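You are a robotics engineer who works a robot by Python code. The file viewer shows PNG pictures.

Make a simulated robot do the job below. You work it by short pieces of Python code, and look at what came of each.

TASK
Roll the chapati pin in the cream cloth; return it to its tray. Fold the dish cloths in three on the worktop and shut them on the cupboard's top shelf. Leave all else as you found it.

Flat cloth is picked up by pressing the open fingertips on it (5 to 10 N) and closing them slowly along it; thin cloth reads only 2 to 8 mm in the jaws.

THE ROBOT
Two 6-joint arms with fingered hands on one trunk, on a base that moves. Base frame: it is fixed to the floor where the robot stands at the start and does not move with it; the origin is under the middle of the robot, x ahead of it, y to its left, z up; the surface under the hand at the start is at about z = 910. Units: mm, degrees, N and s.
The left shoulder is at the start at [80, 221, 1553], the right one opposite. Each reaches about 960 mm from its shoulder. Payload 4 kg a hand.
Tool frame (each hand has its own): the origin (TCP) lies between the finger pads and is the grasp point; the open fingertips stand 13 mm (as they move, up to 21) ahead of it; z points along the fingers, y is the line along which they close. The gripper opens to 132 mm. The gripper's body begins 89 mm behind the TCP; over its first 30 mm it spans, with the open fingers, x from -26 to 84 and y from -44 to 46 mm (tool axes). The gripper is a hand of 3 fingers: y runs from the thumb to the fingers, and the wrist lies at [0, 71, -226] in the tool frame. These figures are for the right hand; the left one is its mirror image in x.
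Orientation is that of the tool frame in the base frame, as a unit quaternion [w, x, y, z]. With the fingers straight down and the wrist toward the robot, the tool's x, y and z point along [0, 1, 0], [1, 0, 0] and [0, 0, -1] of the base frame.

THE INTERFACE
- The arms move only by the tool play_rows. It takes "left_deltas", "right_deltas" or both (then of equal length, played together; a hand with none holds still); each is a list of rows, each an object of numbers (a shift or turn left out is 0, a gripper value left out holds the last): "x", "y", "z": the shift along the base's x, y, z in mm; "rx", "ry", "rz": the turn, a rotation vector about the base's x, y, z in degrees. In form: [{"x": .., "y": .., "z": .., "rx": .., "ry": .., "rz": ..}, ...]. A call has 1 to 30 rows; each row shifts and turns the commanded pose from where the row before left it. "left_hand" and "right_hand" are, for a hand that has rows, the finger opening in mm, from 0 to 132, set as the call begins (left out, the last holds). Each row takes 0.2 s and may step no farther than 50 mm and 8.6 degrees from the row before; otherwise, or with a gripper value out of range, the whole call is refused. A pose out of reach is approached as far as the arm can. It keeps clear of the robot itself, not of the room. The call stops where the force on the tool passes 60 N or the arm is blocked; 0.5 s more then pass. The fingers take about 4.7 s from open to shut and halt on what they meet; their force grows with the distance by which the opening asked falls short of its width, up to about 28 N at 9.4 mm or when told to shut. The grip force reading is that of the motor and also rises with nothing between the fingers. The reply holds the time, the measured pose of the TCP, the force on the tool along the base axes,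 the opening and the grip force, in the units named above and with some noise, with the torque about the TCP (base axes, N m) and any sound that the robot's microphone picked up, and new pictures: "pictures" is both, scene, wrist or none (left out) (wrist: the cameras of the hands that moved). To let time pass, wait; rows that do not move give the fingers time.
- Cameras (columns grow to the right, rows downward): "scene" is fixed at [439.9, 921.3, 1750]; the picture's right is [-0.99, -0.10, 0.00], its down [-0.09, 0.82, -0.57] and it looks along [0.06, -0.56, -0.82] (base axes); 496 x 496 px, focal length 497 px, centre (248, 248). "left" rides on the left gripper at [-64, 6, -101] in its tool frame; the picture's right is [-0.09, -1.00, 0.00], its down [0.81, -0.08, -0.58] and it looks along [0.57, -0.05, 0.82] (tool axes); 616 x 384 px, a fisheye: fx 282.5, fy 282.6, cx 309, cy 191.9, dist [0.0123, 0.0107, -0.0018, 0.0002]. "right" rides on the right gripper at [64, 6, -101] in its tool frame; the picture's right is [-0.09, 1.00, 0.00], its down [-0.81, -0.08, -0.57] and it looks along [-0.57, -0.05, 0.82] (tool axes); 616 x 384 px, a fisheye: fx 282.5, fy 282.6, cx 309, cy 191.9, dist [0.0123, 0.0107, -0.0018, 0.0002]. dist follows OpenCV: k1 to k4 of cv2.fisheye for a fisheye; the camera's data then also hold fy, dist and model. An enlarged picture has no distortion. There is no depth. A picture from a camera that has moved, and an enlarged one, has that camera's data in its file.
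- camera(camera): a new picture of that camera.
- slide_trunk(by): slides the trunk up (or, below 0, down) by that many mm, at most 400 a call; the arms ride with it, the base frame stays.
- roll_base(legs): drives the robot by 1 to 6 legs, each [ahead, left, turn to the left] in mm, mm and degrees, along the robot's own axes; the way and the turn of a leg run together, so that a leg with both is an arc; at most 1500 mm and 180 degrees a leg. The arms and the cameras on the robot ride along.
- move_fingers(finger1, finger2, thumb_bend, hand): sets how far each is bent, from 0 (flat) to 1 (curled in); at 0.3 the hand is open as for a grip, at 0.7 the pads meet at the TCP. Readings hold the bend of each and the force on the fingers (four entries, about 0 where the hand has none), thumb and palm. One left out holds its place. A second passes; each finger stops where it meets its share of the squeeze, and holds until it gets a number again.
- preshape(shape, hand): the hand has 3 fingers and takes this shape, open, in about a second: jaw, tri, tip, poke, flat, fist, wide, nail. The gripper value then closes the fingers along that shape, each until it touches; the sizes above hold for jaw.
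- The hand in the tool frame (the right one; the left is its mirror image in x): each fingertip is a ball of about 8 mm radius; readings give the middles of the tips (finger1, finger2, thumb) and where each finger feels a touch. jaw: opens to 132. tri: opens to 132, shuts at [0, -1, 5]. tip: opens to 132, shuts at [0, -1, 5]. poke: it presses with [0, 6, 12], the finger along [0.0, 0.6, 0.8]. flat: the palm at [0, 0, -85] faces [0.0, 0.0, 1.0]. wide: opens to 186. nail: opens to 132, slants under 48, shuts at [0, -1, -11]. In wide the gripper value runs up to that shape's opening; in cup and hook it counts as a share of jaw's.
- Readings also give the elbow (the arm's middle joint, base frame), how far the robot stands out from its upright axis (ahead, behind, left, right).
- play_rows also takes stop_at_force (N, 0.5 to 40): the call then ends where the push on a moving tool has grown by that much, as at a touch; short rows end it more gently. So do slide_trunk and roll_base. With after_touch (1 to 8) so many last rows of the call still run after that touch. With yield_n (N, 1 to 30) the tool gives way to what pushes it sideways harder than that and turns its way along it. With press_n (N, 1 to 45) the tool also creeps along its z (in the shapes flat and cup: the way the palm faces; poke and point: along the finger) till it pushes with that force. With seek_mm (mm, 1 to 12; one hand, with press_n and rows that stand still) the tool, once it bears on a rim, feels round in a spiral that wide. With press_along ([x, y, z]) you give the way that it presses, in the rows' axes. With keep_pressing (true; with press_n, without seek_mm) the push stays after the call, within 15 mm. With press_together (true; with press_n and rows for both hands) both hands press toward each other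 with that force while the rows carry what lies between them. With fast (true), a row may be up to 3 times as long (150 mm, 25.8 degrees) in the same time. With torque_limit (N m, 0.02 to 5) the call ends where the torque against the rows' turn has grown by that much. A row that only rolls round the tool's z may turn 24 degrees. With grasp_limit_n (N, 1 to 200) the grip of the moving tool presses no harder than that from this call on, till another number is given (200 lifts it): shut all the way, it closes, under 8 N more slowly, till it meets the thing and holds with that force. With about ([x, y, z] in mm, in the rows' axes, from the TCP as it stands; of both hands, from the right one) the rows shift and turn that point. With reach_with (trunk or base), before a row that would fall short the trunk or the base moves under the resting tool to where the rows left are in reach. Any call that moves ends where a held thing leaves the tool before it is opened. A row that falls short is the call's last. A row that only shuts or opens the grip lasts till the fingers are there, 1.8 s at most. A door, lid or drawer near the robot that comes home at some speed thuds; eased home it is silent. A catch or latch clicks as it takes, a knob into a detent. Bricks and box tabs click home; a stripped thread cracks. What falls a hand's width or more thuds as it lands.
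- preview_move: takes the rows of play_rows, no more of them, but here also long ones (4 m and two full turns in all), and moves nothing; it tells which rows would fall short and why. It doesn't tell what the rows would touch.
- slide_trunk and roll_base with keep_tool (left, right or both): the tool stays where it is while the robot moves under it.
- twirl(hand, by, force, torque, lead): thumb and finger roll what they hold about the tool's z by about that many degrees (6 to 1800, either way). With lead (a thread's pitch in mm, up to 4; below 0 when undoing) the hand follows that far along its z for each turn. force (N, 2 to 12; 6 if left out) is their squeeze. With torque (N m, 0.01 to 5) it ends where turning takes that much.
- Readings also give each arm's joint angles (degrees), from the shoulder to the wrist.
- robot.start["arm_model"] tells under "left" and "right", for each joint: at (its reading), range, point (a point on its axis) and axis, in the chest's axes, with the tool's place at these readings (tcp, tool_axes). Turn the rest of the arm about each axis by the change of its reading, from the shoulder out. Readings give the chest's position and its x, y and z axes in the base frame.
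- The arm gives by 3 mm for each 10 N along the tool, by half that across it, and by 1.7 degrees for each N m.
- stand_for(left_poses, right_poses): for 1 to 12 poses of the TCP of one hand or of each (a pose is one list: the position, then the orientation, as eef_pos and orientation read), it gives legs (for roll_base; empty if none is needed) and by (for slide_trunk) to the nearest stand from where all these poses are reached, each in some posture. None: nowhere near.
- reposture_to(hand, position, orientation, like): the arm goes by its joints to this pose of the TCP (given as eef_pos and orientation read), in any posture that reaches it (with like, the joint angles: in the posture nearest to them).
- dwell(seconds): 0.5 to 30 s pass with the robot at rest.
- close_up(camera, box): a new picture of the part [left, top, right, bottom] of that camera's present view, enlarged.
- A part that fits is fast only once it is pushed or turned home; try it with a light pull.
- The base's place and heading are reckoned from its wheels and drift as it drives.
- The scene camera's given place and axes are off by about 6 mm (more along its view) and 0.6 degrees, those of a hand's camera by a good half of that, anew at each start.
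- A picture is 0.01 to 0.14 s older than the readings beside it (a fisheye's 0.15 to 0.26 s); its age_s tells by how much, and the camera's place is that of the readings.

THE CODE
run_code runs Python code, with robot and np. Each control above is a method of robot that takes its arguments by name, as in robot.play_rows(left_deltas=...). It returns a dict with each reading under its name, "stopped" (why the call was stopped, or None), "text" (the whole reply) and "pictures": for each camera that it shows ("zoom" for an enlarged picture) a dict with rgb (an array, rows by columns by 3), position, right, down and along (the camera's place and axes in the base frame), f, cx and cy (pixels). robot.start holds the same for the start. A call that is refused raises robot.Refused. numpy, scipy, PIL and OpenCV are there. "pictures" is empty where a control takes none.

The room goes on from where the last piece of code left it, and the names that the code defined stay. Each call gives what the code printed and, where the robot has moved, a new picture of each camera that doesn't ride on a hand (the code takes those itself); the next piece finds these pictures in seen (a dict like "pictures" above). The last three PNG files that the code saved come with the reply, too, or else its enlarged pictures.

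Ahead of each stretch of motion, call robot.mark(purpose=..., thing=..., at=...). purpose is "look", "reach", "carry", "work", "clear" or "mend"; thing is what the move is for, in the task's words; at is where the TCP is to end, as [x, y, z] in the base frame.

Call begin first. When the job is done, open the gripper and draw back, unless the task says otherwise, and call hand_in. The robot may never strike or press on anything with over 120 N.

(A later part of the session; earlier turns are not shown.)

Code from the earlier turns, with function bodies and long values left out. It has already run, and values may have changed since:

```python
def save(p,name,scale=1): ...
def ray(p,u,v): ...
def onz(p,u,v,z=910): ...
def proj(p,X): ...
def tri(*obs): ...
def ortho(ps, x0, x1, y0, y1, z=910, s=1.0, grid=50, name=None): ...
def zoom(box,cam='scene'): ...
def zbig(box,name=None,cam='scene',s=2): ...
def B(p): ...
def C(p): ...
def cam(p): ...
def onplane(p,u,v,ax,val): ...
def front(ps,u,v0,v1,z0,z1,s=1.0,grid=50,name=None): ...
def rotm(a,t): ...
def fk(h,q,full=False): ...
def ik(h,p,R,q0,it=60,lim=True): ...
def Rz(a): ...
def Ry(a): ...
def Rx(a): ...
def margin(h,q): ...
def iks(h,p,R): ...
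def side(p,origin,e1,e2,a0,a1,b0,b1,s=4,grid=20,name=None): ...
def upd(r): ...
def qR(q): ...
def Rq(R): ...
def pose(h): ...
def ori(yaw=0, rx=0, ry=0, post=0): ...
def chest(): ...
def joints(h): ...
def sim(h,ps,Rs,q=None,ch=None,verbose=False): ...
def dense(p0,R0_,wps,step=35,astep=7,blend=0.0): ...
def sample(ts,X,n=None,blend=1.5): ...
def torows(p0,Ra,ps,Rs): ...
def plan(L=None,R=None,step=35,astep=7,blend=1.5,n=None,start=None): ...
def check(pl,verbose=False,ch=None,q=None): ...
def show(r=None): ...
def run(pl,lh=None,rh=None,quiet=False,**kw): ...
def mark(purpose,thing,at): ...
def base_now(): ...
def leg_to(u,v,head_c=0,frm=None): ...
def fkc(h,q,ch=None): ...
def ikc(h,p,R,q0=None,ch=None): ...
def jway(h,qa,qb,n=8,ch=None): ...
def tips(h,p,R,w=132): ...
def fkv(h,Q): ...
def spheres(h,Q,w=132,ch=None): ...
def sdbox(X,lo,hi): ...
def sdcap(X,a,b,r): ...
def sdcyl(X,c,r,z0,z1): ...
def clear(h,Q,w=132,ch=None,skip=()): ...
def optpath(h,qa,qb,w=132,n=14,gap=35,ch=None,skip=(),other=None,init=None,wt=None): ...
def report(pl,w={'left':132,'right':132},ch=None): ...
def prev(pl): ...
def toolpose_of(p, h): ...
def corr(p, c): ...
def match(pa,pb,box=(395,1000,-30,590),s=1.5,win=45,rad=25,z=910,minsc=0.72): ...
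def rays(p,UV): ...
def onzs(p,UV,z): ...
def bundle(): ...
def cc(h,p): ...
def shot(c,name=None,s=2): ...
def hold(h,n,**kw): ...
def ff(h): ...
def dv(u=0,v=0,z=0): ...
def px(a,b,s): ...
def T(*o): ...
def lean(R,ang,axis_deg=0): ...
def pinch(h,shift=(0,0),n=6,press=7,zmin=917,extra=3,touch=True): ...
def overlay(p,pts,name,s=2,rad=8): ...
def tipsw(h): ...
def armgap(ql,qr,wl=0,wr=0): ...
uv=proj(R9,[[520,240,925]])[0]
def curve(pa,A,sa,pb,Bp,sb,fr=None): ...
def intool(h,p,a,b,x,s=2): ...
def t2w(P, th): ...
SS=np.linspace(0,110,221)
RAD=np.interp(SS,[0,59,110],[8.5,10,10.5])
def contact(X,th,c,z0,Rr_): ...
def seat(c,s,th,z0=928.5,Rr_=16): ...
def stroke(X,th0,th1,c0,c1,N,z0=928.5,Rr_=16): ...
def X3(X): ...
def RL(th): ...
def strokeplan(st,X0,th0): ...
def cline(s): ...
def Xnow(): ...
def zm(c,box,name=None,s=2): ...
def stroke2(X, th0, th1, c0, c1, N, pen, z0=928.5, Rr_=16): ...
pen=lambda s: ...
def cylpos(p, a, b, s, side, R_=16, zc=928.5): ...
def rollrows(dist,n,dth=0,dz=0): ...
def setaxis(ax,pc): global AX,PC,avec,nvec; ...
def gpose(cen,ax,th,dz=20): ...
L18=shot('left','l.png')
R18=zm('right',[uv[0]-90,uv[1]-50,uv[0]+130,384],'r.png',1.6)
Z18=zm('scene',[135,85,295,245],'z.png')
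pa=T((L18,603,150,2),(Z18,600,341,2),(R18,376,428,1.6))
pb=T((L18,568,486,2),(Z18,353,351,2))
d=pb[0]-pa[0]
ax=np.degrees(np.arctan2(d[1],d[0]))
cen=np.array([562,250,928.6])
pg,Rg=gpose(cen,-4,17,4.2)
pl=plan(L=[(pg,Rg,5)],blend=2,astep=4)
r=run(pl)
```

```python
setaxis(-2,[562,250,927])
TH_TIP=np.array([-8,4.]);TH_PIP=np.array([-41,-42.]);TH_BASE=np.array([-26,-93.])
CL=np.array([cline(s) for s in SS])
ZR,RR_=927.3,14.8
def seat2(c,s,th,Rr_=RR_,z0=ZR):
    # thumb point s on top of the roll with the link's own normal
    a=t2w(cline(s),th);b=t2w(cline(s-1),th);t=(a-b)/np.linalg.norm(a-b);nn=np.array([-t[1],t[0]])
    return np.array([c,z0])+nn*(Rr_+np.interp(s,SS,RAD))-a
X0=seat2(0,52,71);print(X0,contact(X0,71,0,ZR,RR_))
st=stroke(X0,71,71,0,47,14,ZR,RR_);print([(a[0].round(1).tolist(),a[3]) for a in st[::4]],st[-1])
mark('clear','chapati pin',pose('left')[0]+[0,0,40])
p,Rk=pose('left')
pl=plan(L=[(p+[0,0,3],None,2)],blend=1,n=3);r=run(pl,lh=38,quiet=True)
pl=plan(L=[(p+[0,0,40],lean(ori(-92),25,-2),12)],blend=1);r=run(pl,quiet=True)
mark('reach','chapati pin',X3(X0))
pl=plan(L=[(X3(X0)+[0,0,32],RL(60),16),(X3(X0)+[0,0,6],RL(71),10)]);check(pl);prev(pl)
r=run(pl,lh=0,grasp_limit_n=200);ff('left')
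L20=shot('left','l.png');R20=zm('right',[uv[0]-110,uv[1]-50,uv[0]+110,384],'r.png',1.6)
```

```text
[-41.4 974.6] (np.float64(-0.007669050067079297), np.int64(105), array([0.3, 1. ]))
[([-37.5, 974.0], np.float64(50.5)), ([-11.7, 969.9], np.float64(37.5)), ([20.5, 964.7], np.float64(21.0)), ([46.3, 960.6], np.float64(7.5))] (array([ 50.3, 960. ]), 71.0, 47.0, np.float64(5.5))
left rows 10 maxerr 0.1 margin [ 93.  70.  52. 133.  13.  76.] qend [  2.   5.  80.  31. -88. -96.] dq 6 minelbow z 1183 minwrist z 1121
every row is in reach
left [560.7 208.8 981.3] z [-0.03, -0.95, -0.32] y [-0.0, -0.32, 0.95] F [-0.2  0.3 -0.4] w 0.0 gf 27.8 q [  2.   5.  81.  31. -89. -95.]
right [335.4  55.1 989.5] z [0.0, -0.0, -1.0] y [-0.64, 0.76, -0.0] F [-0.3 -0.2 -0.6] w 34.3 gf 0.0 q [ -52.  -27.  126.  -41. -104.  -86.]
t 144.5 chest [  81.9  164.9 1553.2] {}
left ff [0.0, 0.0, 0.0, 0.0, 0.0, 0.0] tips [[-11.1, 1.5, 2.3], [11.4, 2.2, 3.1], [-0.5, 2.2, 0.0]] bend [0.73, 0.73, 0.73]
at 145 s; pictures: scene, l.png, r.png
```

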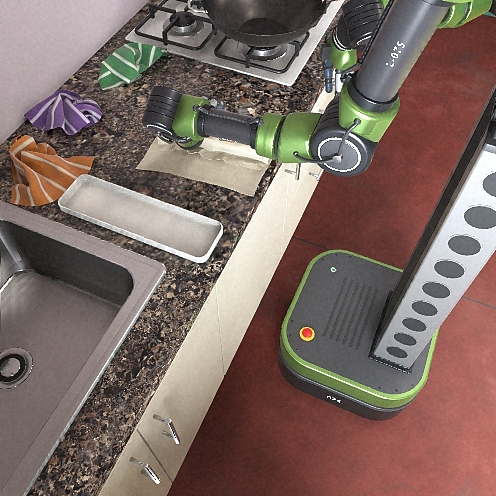

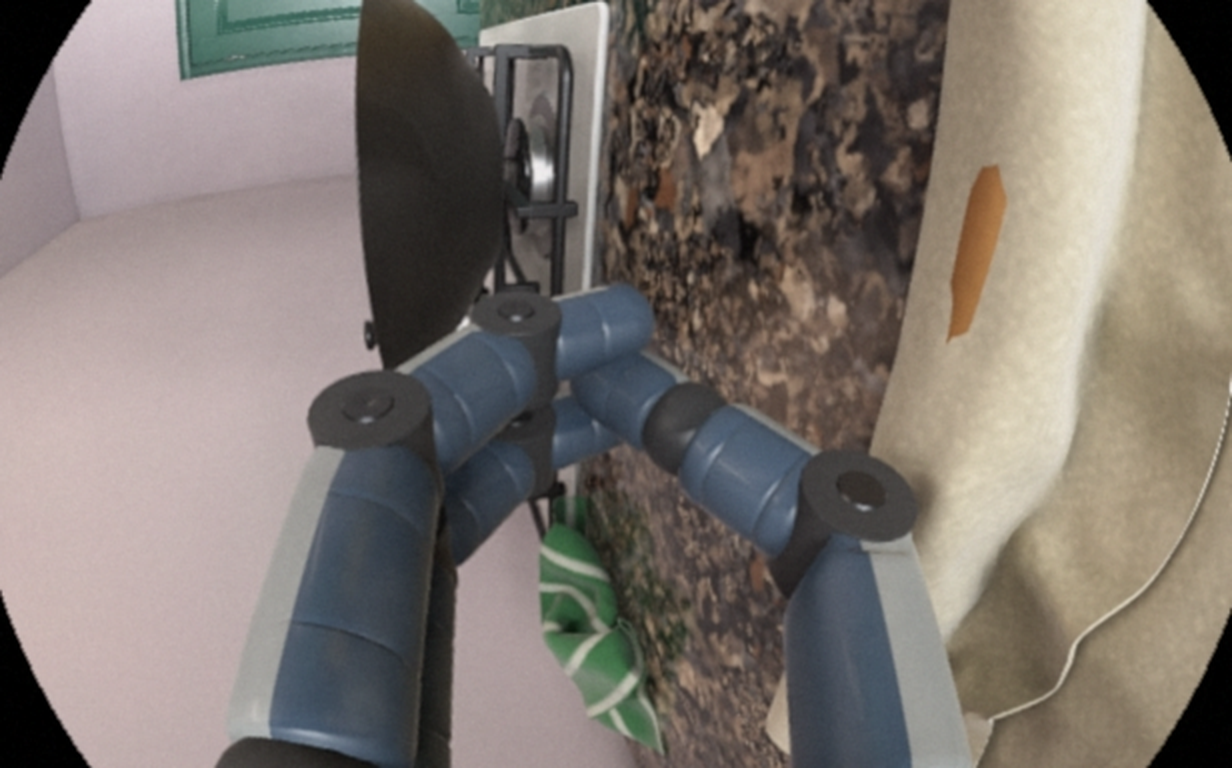

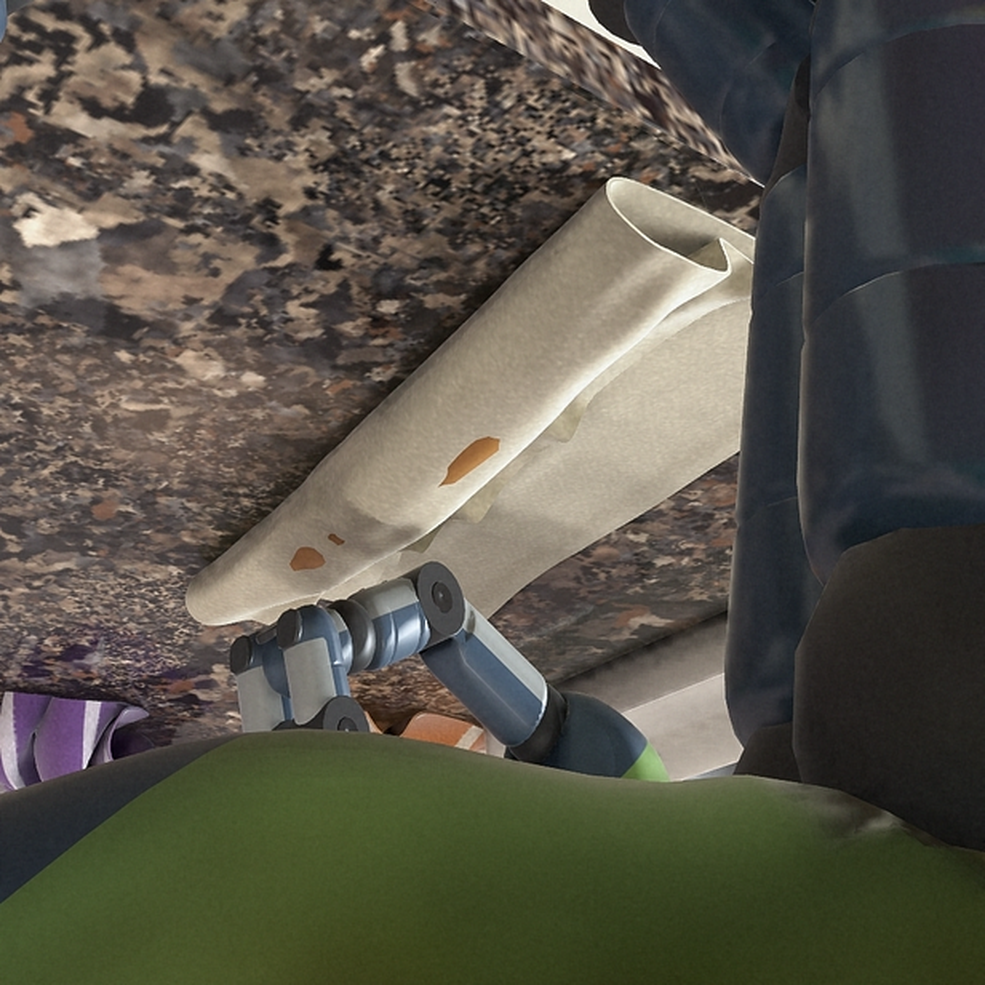

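```python
import inspect
print(pose('left'), pose('right'))
print(TH_TIP,TH_PIP,TH_BASE,SS)
p=zm('scene',[135,85,295,245])
pr=shot('right','r0.png',2)
pl_=shot('left','l0.png',2)
```

```text
(array([560.7, 208.8, 981.3]), array([[ 1. , -0. , -0. ],
       [-0. , -0.3, -0.9],
       [-0. ,  0.9, -0.3]])) (array([335.4,  55.1, 989.5]), array([[-0.8, -0.6,  0. ],
       [-0.6,  0.8, -0. ],
       [-0. , -0. , -1. ]]))
[-8.  4.] [-41. -42.] [-26. -93.] [  0.    0.5   1.    1.5   2.    2.5   3.    3.5   4.    4.5   5.    5.5   6.    6.5   7.    7.5   8.    8.5   9.    9.5  10.   10.5  11.   11.5  12.   12.5
  13.   13.5  14.   14.5  15.   15.5  16.   16.5  17.   17.5  18.   18.5  19.   19.5  20.   20.5  21.   21.5  22.   22.5  23.   23.5  24.   24.5  25.   25.5
  26.   26.5  27.   27.5  28.   28.5  29.   29.5  30.   30.5  31.   31.5  32.   32.5  33.   33.5  34.   34.5  35.   35.5  36.   36.5  37.   37.5  38.   38.5
  39.   39.5  40.   40.5  41.   41.5  42.   42.5  43.   43.5  44.   44.5  45.   45.5  46.   46.5  47.   47.5  48.   48.5  49.   49.5  50.   50.5  51.   51.5
  52.   52.5  53.   53.5  54.   54.5  55.   55.5  56.   56.5  57.   57.5  58.   58.5  59.   59.5  60.   60.5  61.   61.5  62.   62.5  63.   63.5  64.   64.5
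  65.   65.5  66.   66.5  67.   67.5  68.   68.5  69.   69.5  70.   70.5  71.   71.5  72.   72.5  73.   73.5  74.   74.5  75.   75.5  76.   76.5  77.   77.5
  78.   78.5  79.   79.5  80.   80.5  81.   81.5  82.   82.5  83.   83.5  84.   84.5  85.   85.5  86.   86.5  87.   87.5  88.   88.5  89.   89.5  90.   90.5
  91.   91.5  92.   92.5  93.   93.5  94.   94.5  95.   95.5  96.   96.5  97.   97.5  98.   98.5  99.   99.5 100.  100.5 101.  101.5 102.  102.5 103.  103.5
 104.  104.5 105.  105.5 106.  106.5 107.  107.5 108.  108.5 109.  109.5 110. ]
at 145 s; pictures: r0.png, l0.png
```

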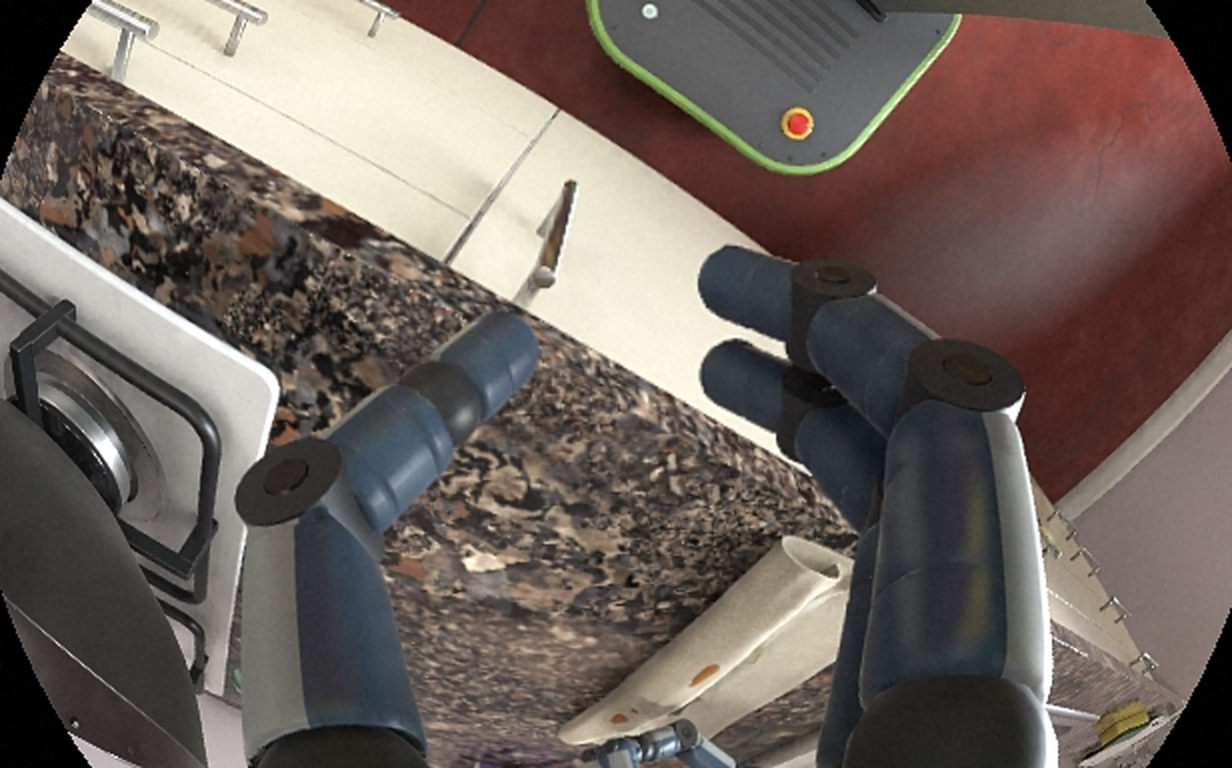

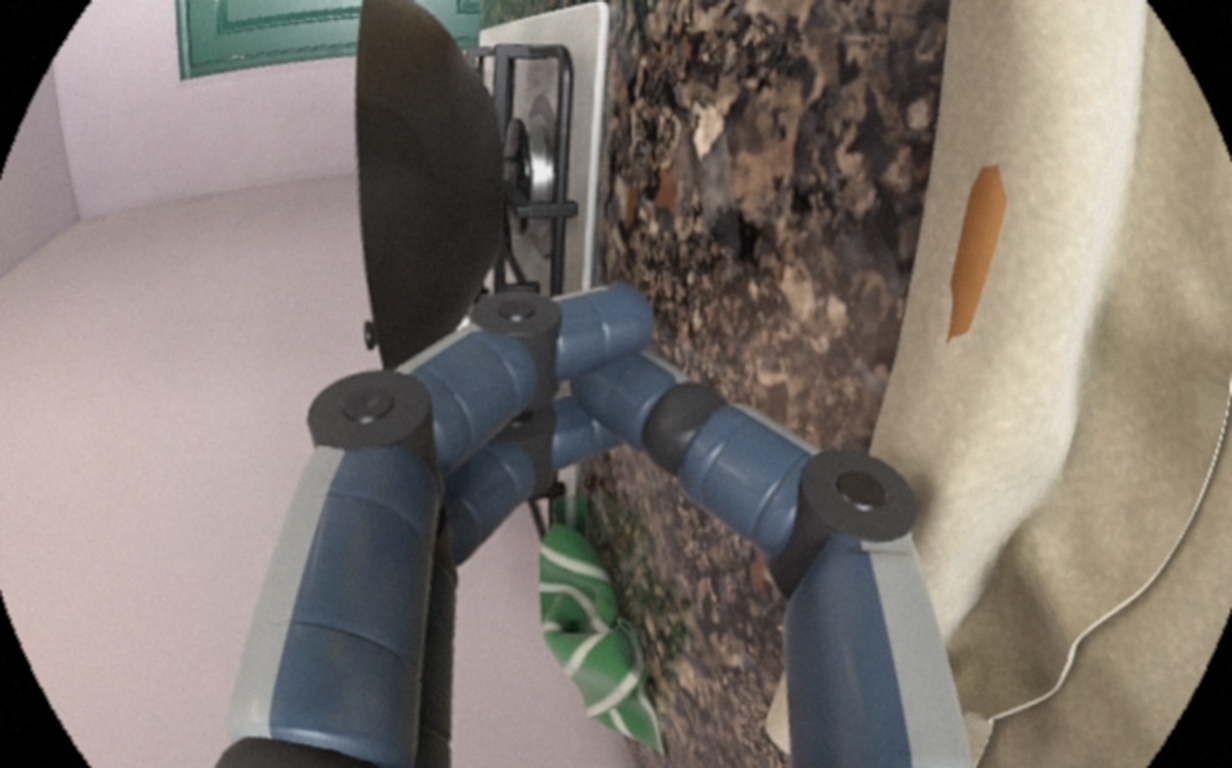

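```python
ps=shot('scene','s0.png',2)
p=zm('scene',[135,85,295,245],'z0.png',2)
uv=proj(pr,np.array([562,250,927.]));print(uv)
pz=zm('right',[260,250,460,384],'r.png',1.6)
print(RAD[::20]); 
```

```text
[[331.9 341.9]]
[ 8.5  8.8  9.   9.3  9.5  9.8 10.  10.1 10.2 10.3 10.4 10.5]
at 145 s; pictures: s0.png, z0.png, r.png
```

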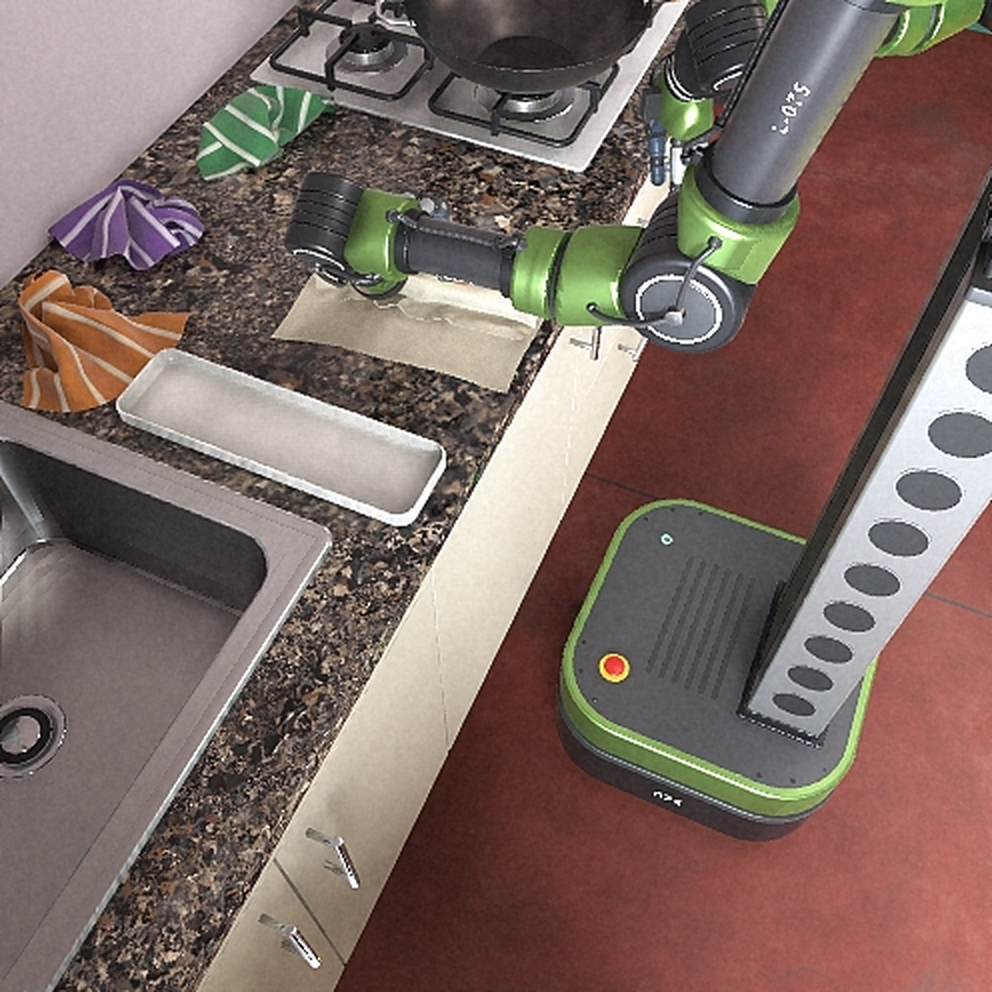

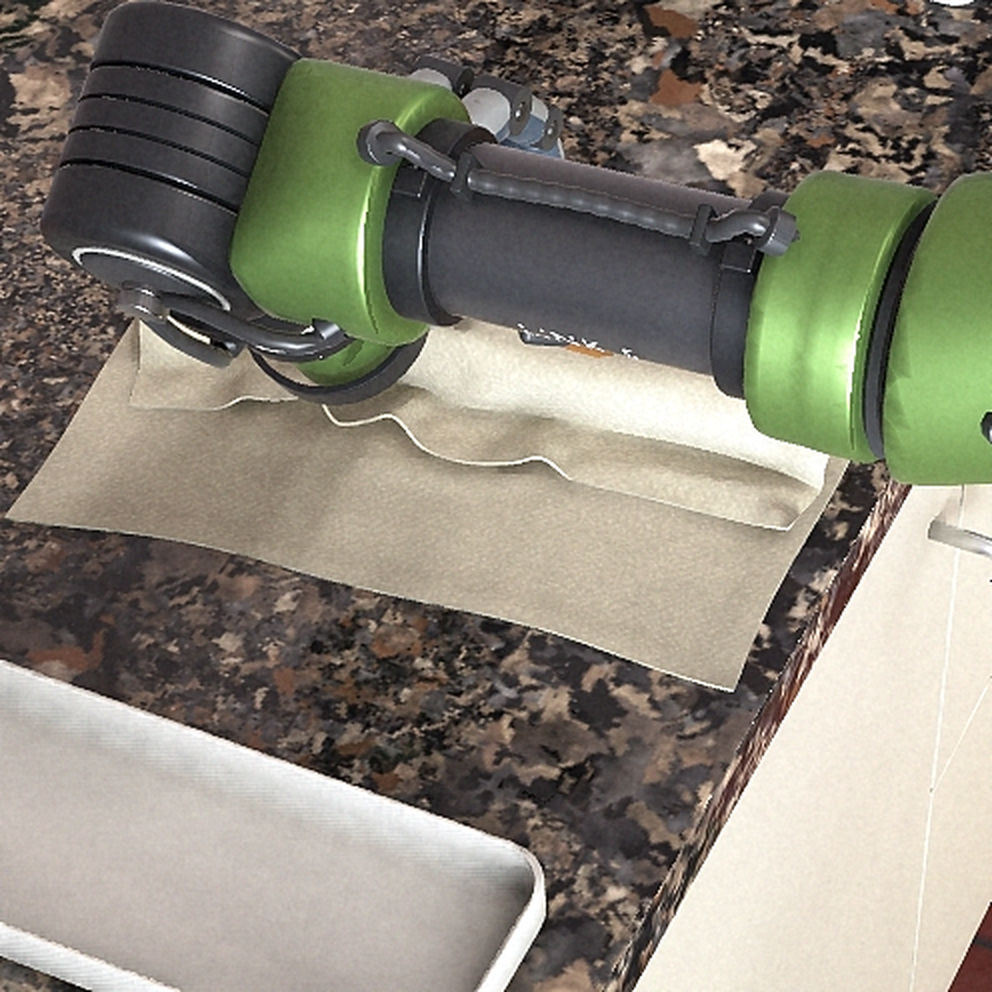

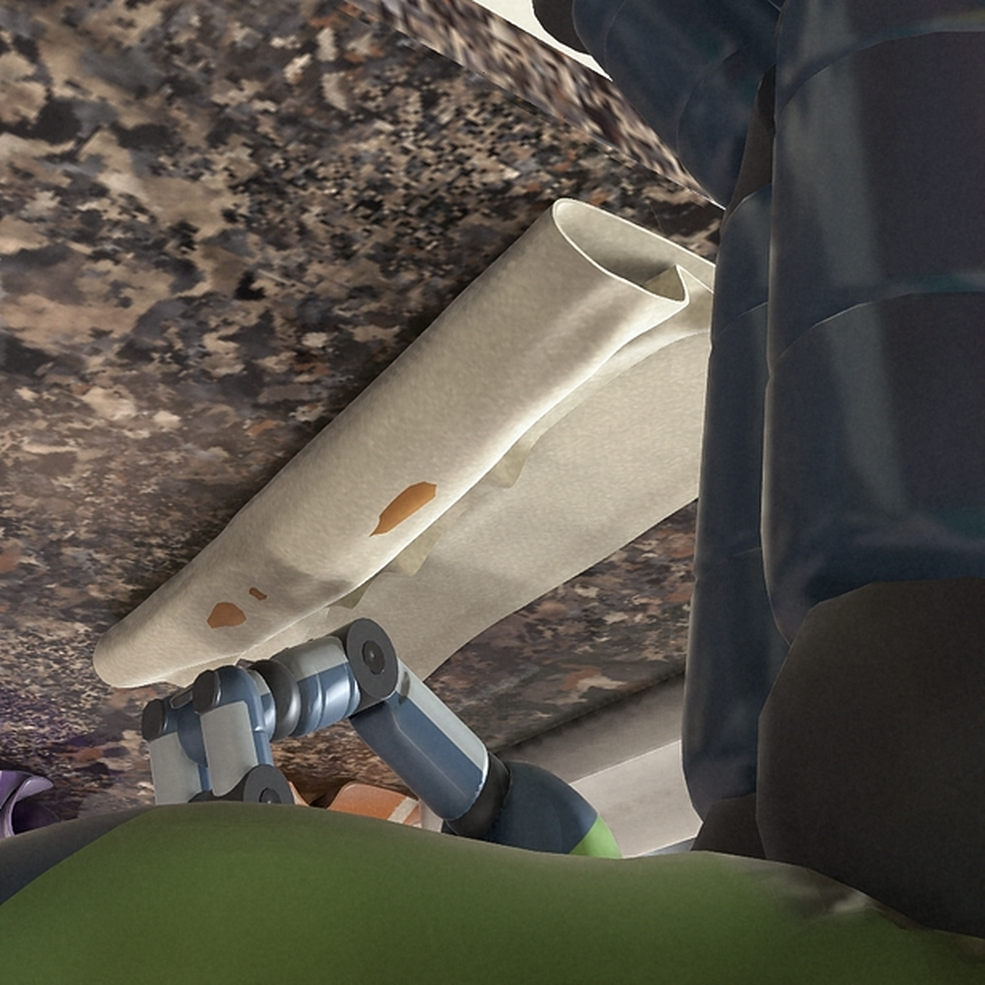

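```python
pp,RR=pose('left');tw=tipsw('left');print(tw)
try:
    print([RR.T@(np.array(t)-pp) for t in (tw.values() if isinstance(tw,dict) else tw)])
except Exception as e: print(e)
print(intool('left',pl_,860,490,-11),intool('left',pl_,605,390,0),intool('left',pl_,620,320,-12))
TH_TIP=np.array([2.2,0.]);TH_PIP=np.array([-38,-41.]);CL=[cline(s) for s in SS]
print(cylpos(pl_,925,220,2,1,15.5,927.3),cylpos(pl_,1120,200,2,-1,15.5,927.3))
X0=seat2(0,46,63);print(X0,Xnow())
st=stroke(X0,63,65,0,38,10,ZR,RR_)
for a in st: print(np.round(a[0],1),round(a[1],1),round(a[2],1),a[3])
```

```text
[[549.5 206.5 982.1]
 [572.  204.8 982.3]
 [560.2 208.1 983.4]]
[array([-11.1,   1.5,   2.3]), array([11.4,  2.2,  3.1]), array([-0.5,  2.2,  0. ])]
[-11.  -36.5 -42.6] [ 0.   2.3 -5.7] [-12.    0.3   2.3]
(np.float64(-2.7), -46) (np.float64(-2.4), -62)
[-36.  962.6] [-41.2 981.3]
[-31.3 961.9] 63.1 2.4 44.0
[-24.7 960.9] 63.3 5.8 41.0
[-16.8 959.7] 63.5 9.8 37.0
[ -8.  958.4] 63.8 14.3 32.5
[  1.2 956.9] 64.0 19.0 28.0
[ 10.4 955.4] 64.2 23.7 23.5
[ 19.2 953.9] 64.5 28.2 19.0
[ 27.  952.5] 64.7 32.2 15.0
[ 33.5 951.4] 64.9 35.6 12.0
[ 38.2 950.5] 65.0 38.0 9.5
at 145 s; pictures: none, as the robot has not moved
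```

```python
c0=-2.5
X0=seat2(c0,46,63)
mark('work','roll the chapati pin in the cream cloth',X3(X0+[80,-12]))
pl=plan(L=[(X3(X0+[0,5]),RL(63),6)],astep=3);check(pl);run(pl,quiet=True)
pl=plan(L=[(X3(X0+[0,-8]),RL(63),2)],blend=0.5);r=run(pl,stop_at_force=3);print(Xnow(),X0)
pl_=shot('left','l0.png',2)
pz=zm('right',[260,250,460,384],'r.png',1.6)
```

```text
left rows 5 maxerr 0.0 margin [105.  71.  64. 134.  26.  77.] qend [ -1.   5.  83.  23. -89. -92.] dq 3 minelbow z 1183 minwrist z 1122
STOPPED stopped in row 7 (left hand): the force on the tool changed by as much as was asked; the commanded pose now lies on the row's line, as far along as the tool got
left [561.6 211.4 958.7] z [-0.03, -0.89, -0.45] y [-0.01, -0.45, 0.89] F [0.2 0.3 0.6] w 0.0 gf 28.5 q [ -1.   5.  82.  23. -87. -92.]
right [335.7  55.  989.3] z [0.0, -0.0, -1.0] y [-0.64, 0.76, -0.0] F [ 0.3 -0.1 -0.1] w 34.3 gf 0.1 q [ -52.  -27.  125.  -41. -104.  -86.]
t 147.9 chest [  81.9  164.7 1553.2] {}
[-38.6 958.7] [-38.5 962.6]
at 149 s; pictures: scene, l0.png, r.png
```

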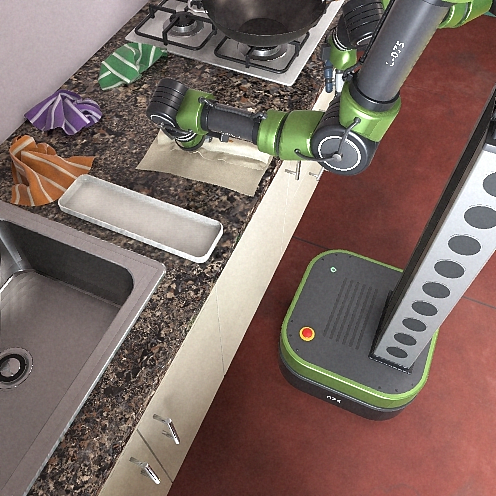

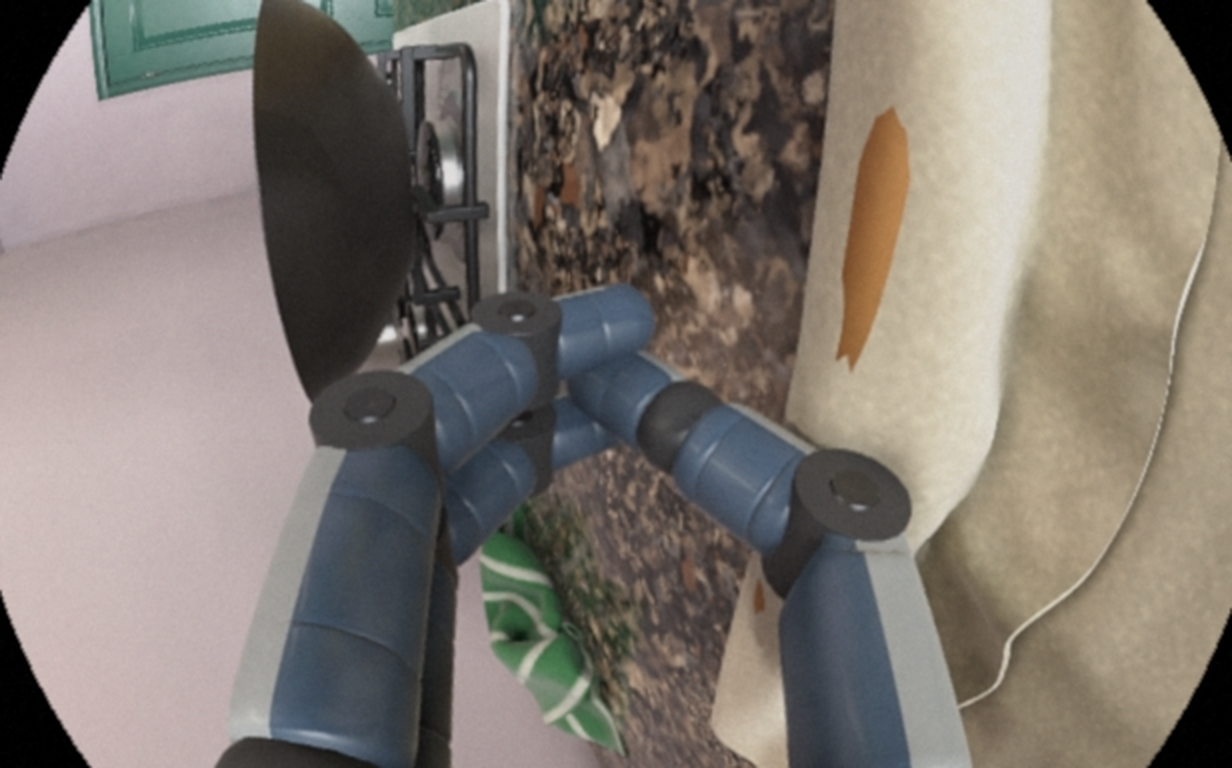

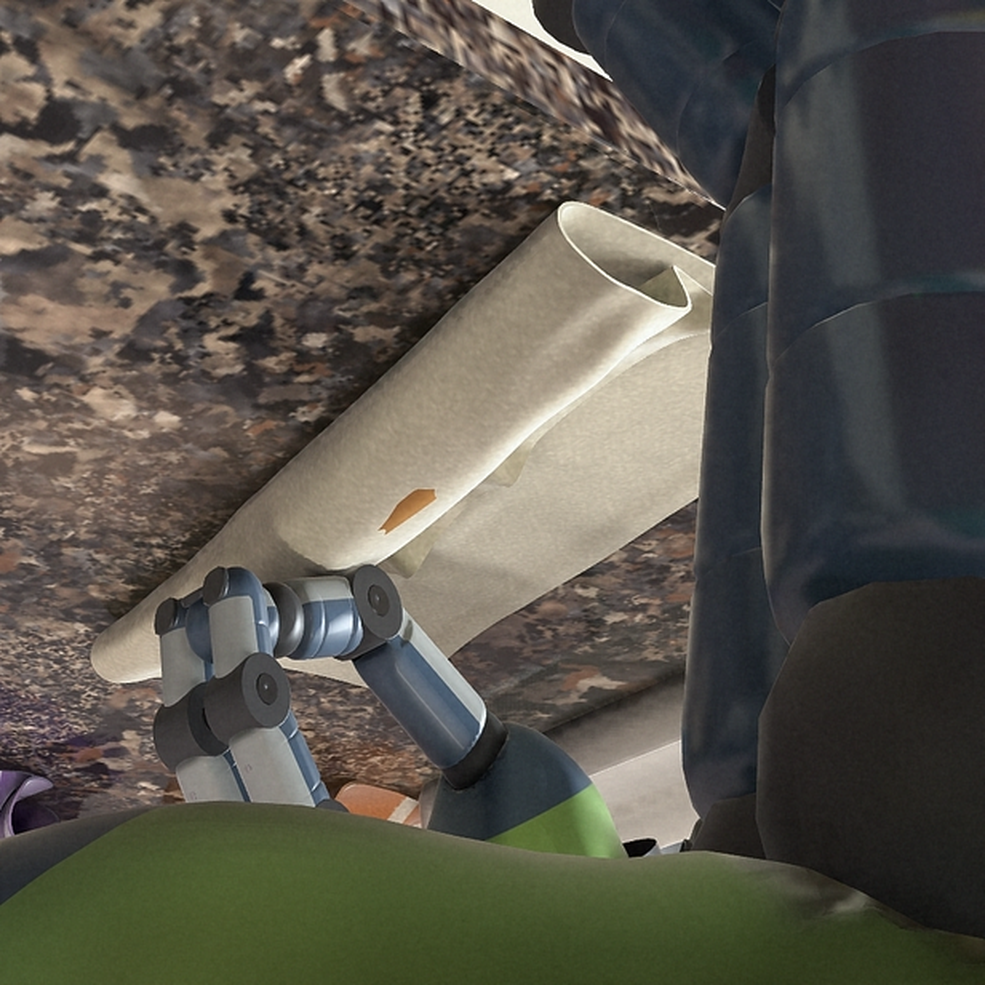

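```python
Xs=Xnow()
st=stroke(X0,63,66,c0,c0+43,12,ZR,RR_)
print([ (np.round(a[0],1),a[3]) for a in st][-1])
pl=strokeplan(st,X0,63)
rows=pl['left']['rows']
r=upd(robot.play_rows(left_deltas=[{}]+rows,press_n=3.5,press_along=[0,0,-1]));show(r);print(Xnow())
pl_=shot('left','l0.png',2)
pz=zm('right',[260,250,460,384],'r.png',1.6)
p=zm('scene',[135,85,295,245],'z0.png',2)
```

```text
(array([ 45.5, 948.7]), np.float64(5.0))
left [563.5 295.9 938.7] z [-0.03, -0.91, -0.41] y [-0.01, -0.41, 0.91] F [-0.3 -0.6 -0.3] w 0.0 gf 28.2 q [  12.    8.   74.   25.  -88. -106.]
right [335.3  55.2 989.5] z [0.0, -0.0, -1.0] y [-0.64, 0.76, -0.0] F [ 0.4  0.  -0.3] w 34.3 gf 0.0 q [ -52.  -27.  126.  -41. -104.  -86.]
t 154.7 chest [  81.8  165.1 1553.2] {}
[ 46.  938.7]
at 155 s; pictures: scene, l0.png, r.png, z0.png
```

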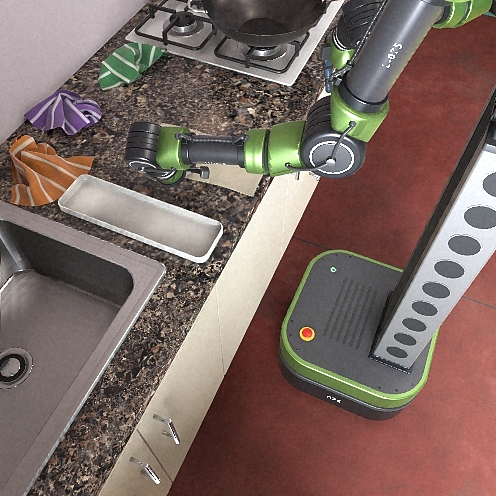

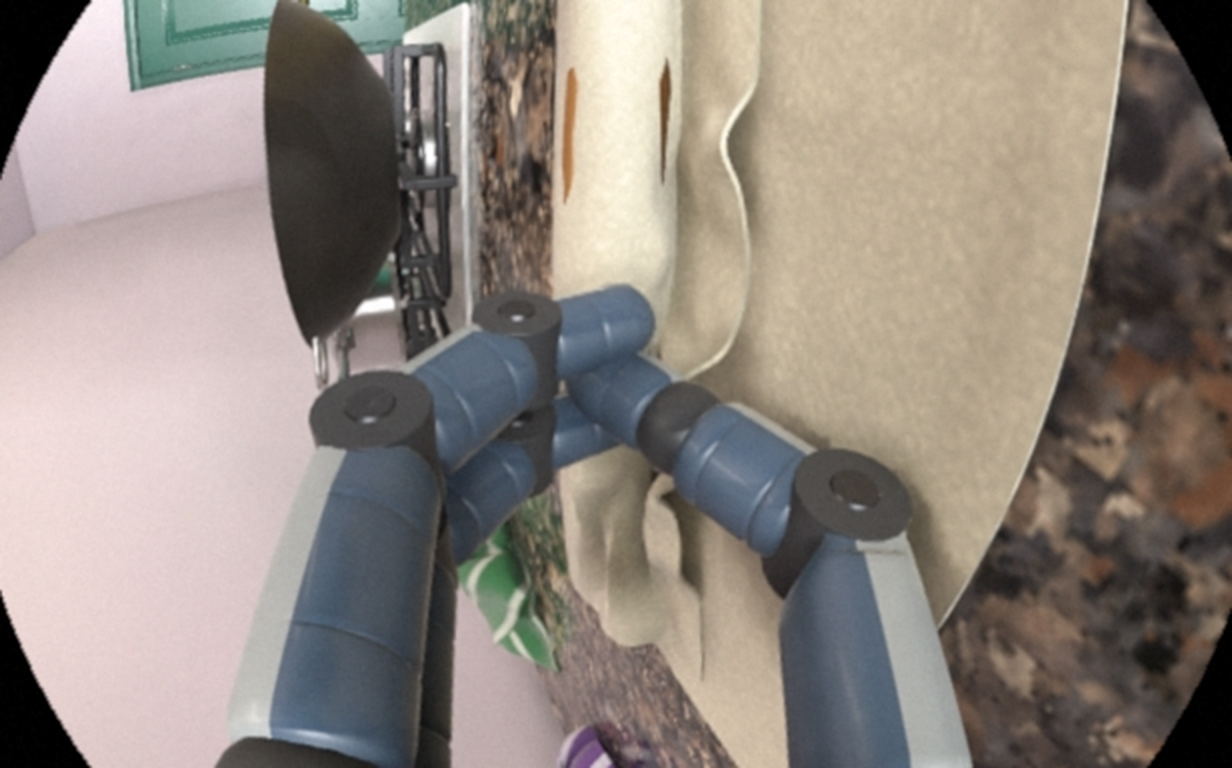

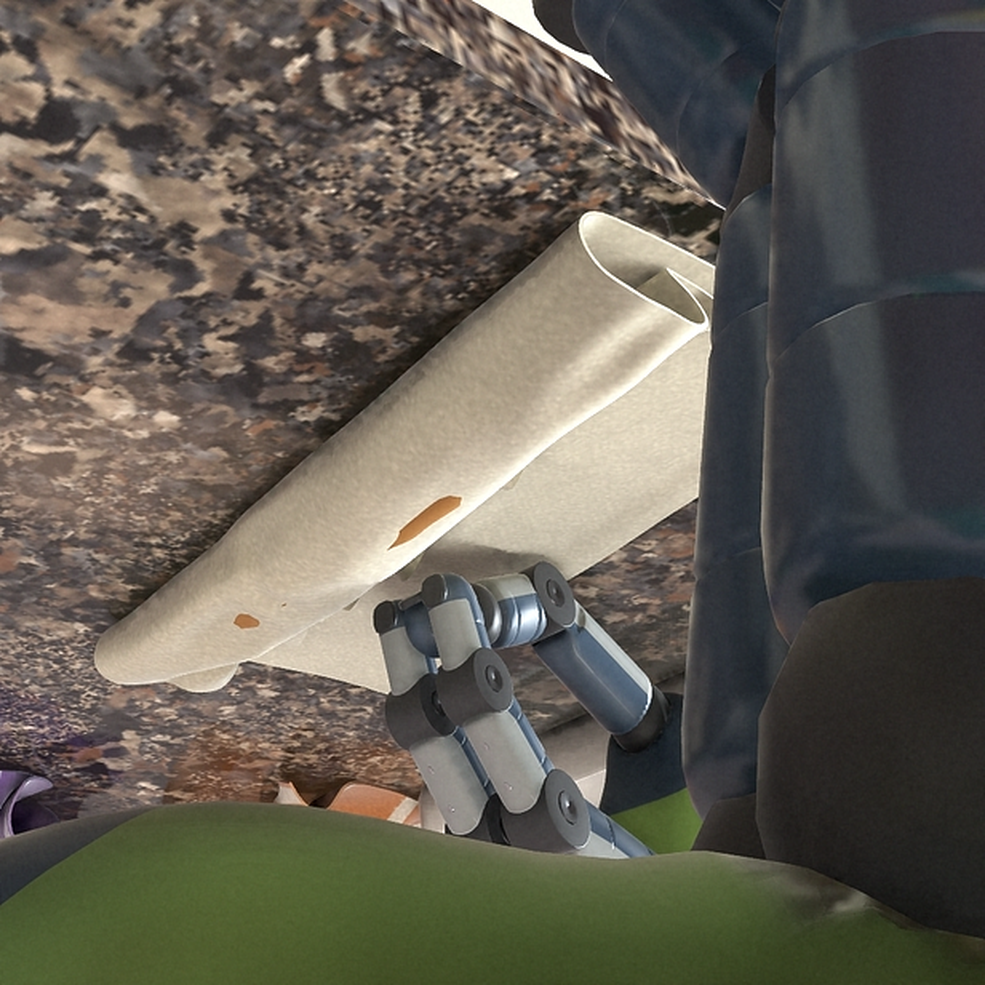

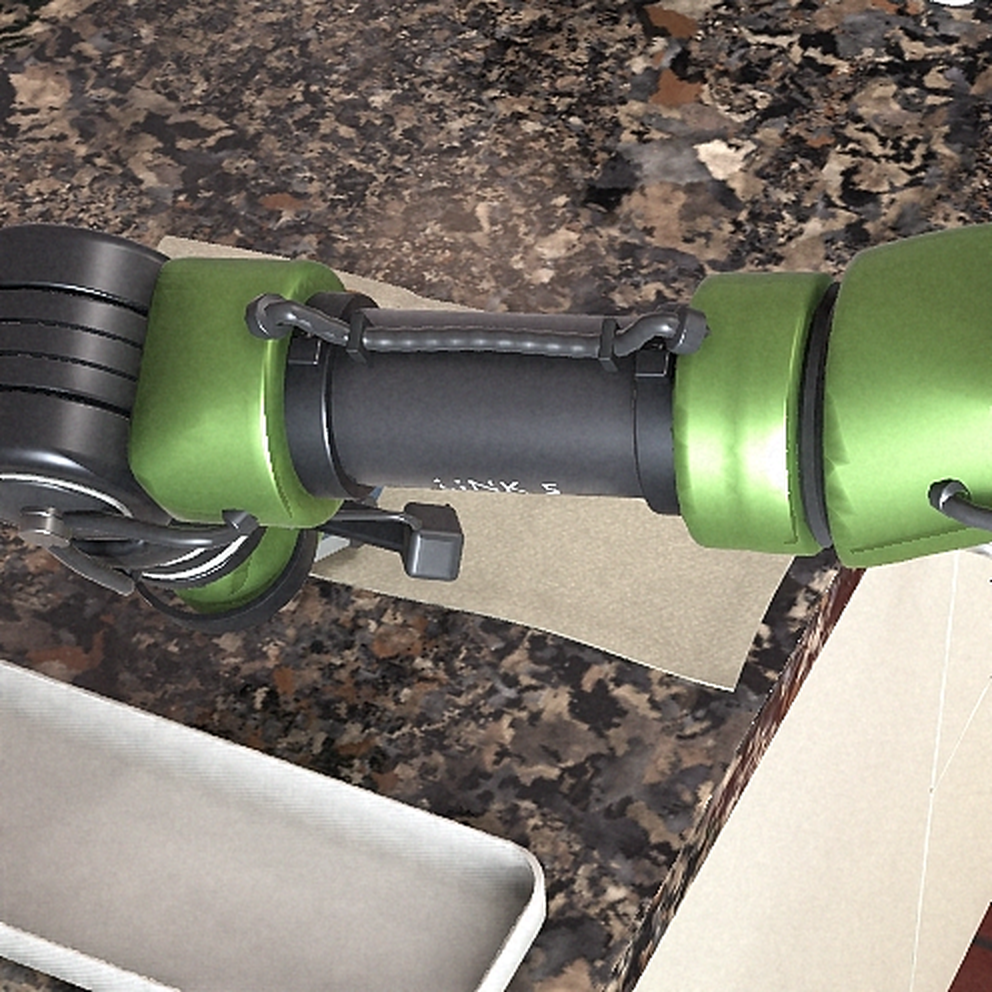

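```python
print(cylpos(pl_,556,150,2,1,15.5,927.3),cylpos(pl_,681,150,2,-1,15.5,927.3))
print(cylpos(pl_,560,20,2,1,15.5,927.3),cylpos(pl_,683,20,2,-1,15.5,927.3))
for a,b in [(760,20),(722,150),(745,290),(700,680),(1110,100),(1060,400)]:
    print(onz(pl_,*px(a,b,2),915))
z1=zm('left',[240,0,440,190],'z1.png',1.6)
z2=zm('left',[240,190,440,384],'z2.png',1.6)
z3=zm('right',[360,265,430,310],'z3.png',1.6)
```

```text
(np.float64(15.3), -40) (np.float64(10.7), -42)
(np.float64(12.1), -70) (np.float64(4.1), -73)
[489.7 294.9 915. ]
[517.4 288.1 915. ]
[543.  303.3 915. ]
[663.1 326.  915. ]
[492.2 361.4 915. ]
[527.3 368.4 915. ]
at 155 s; pictures: z1.png, z2.png, z3.png
```

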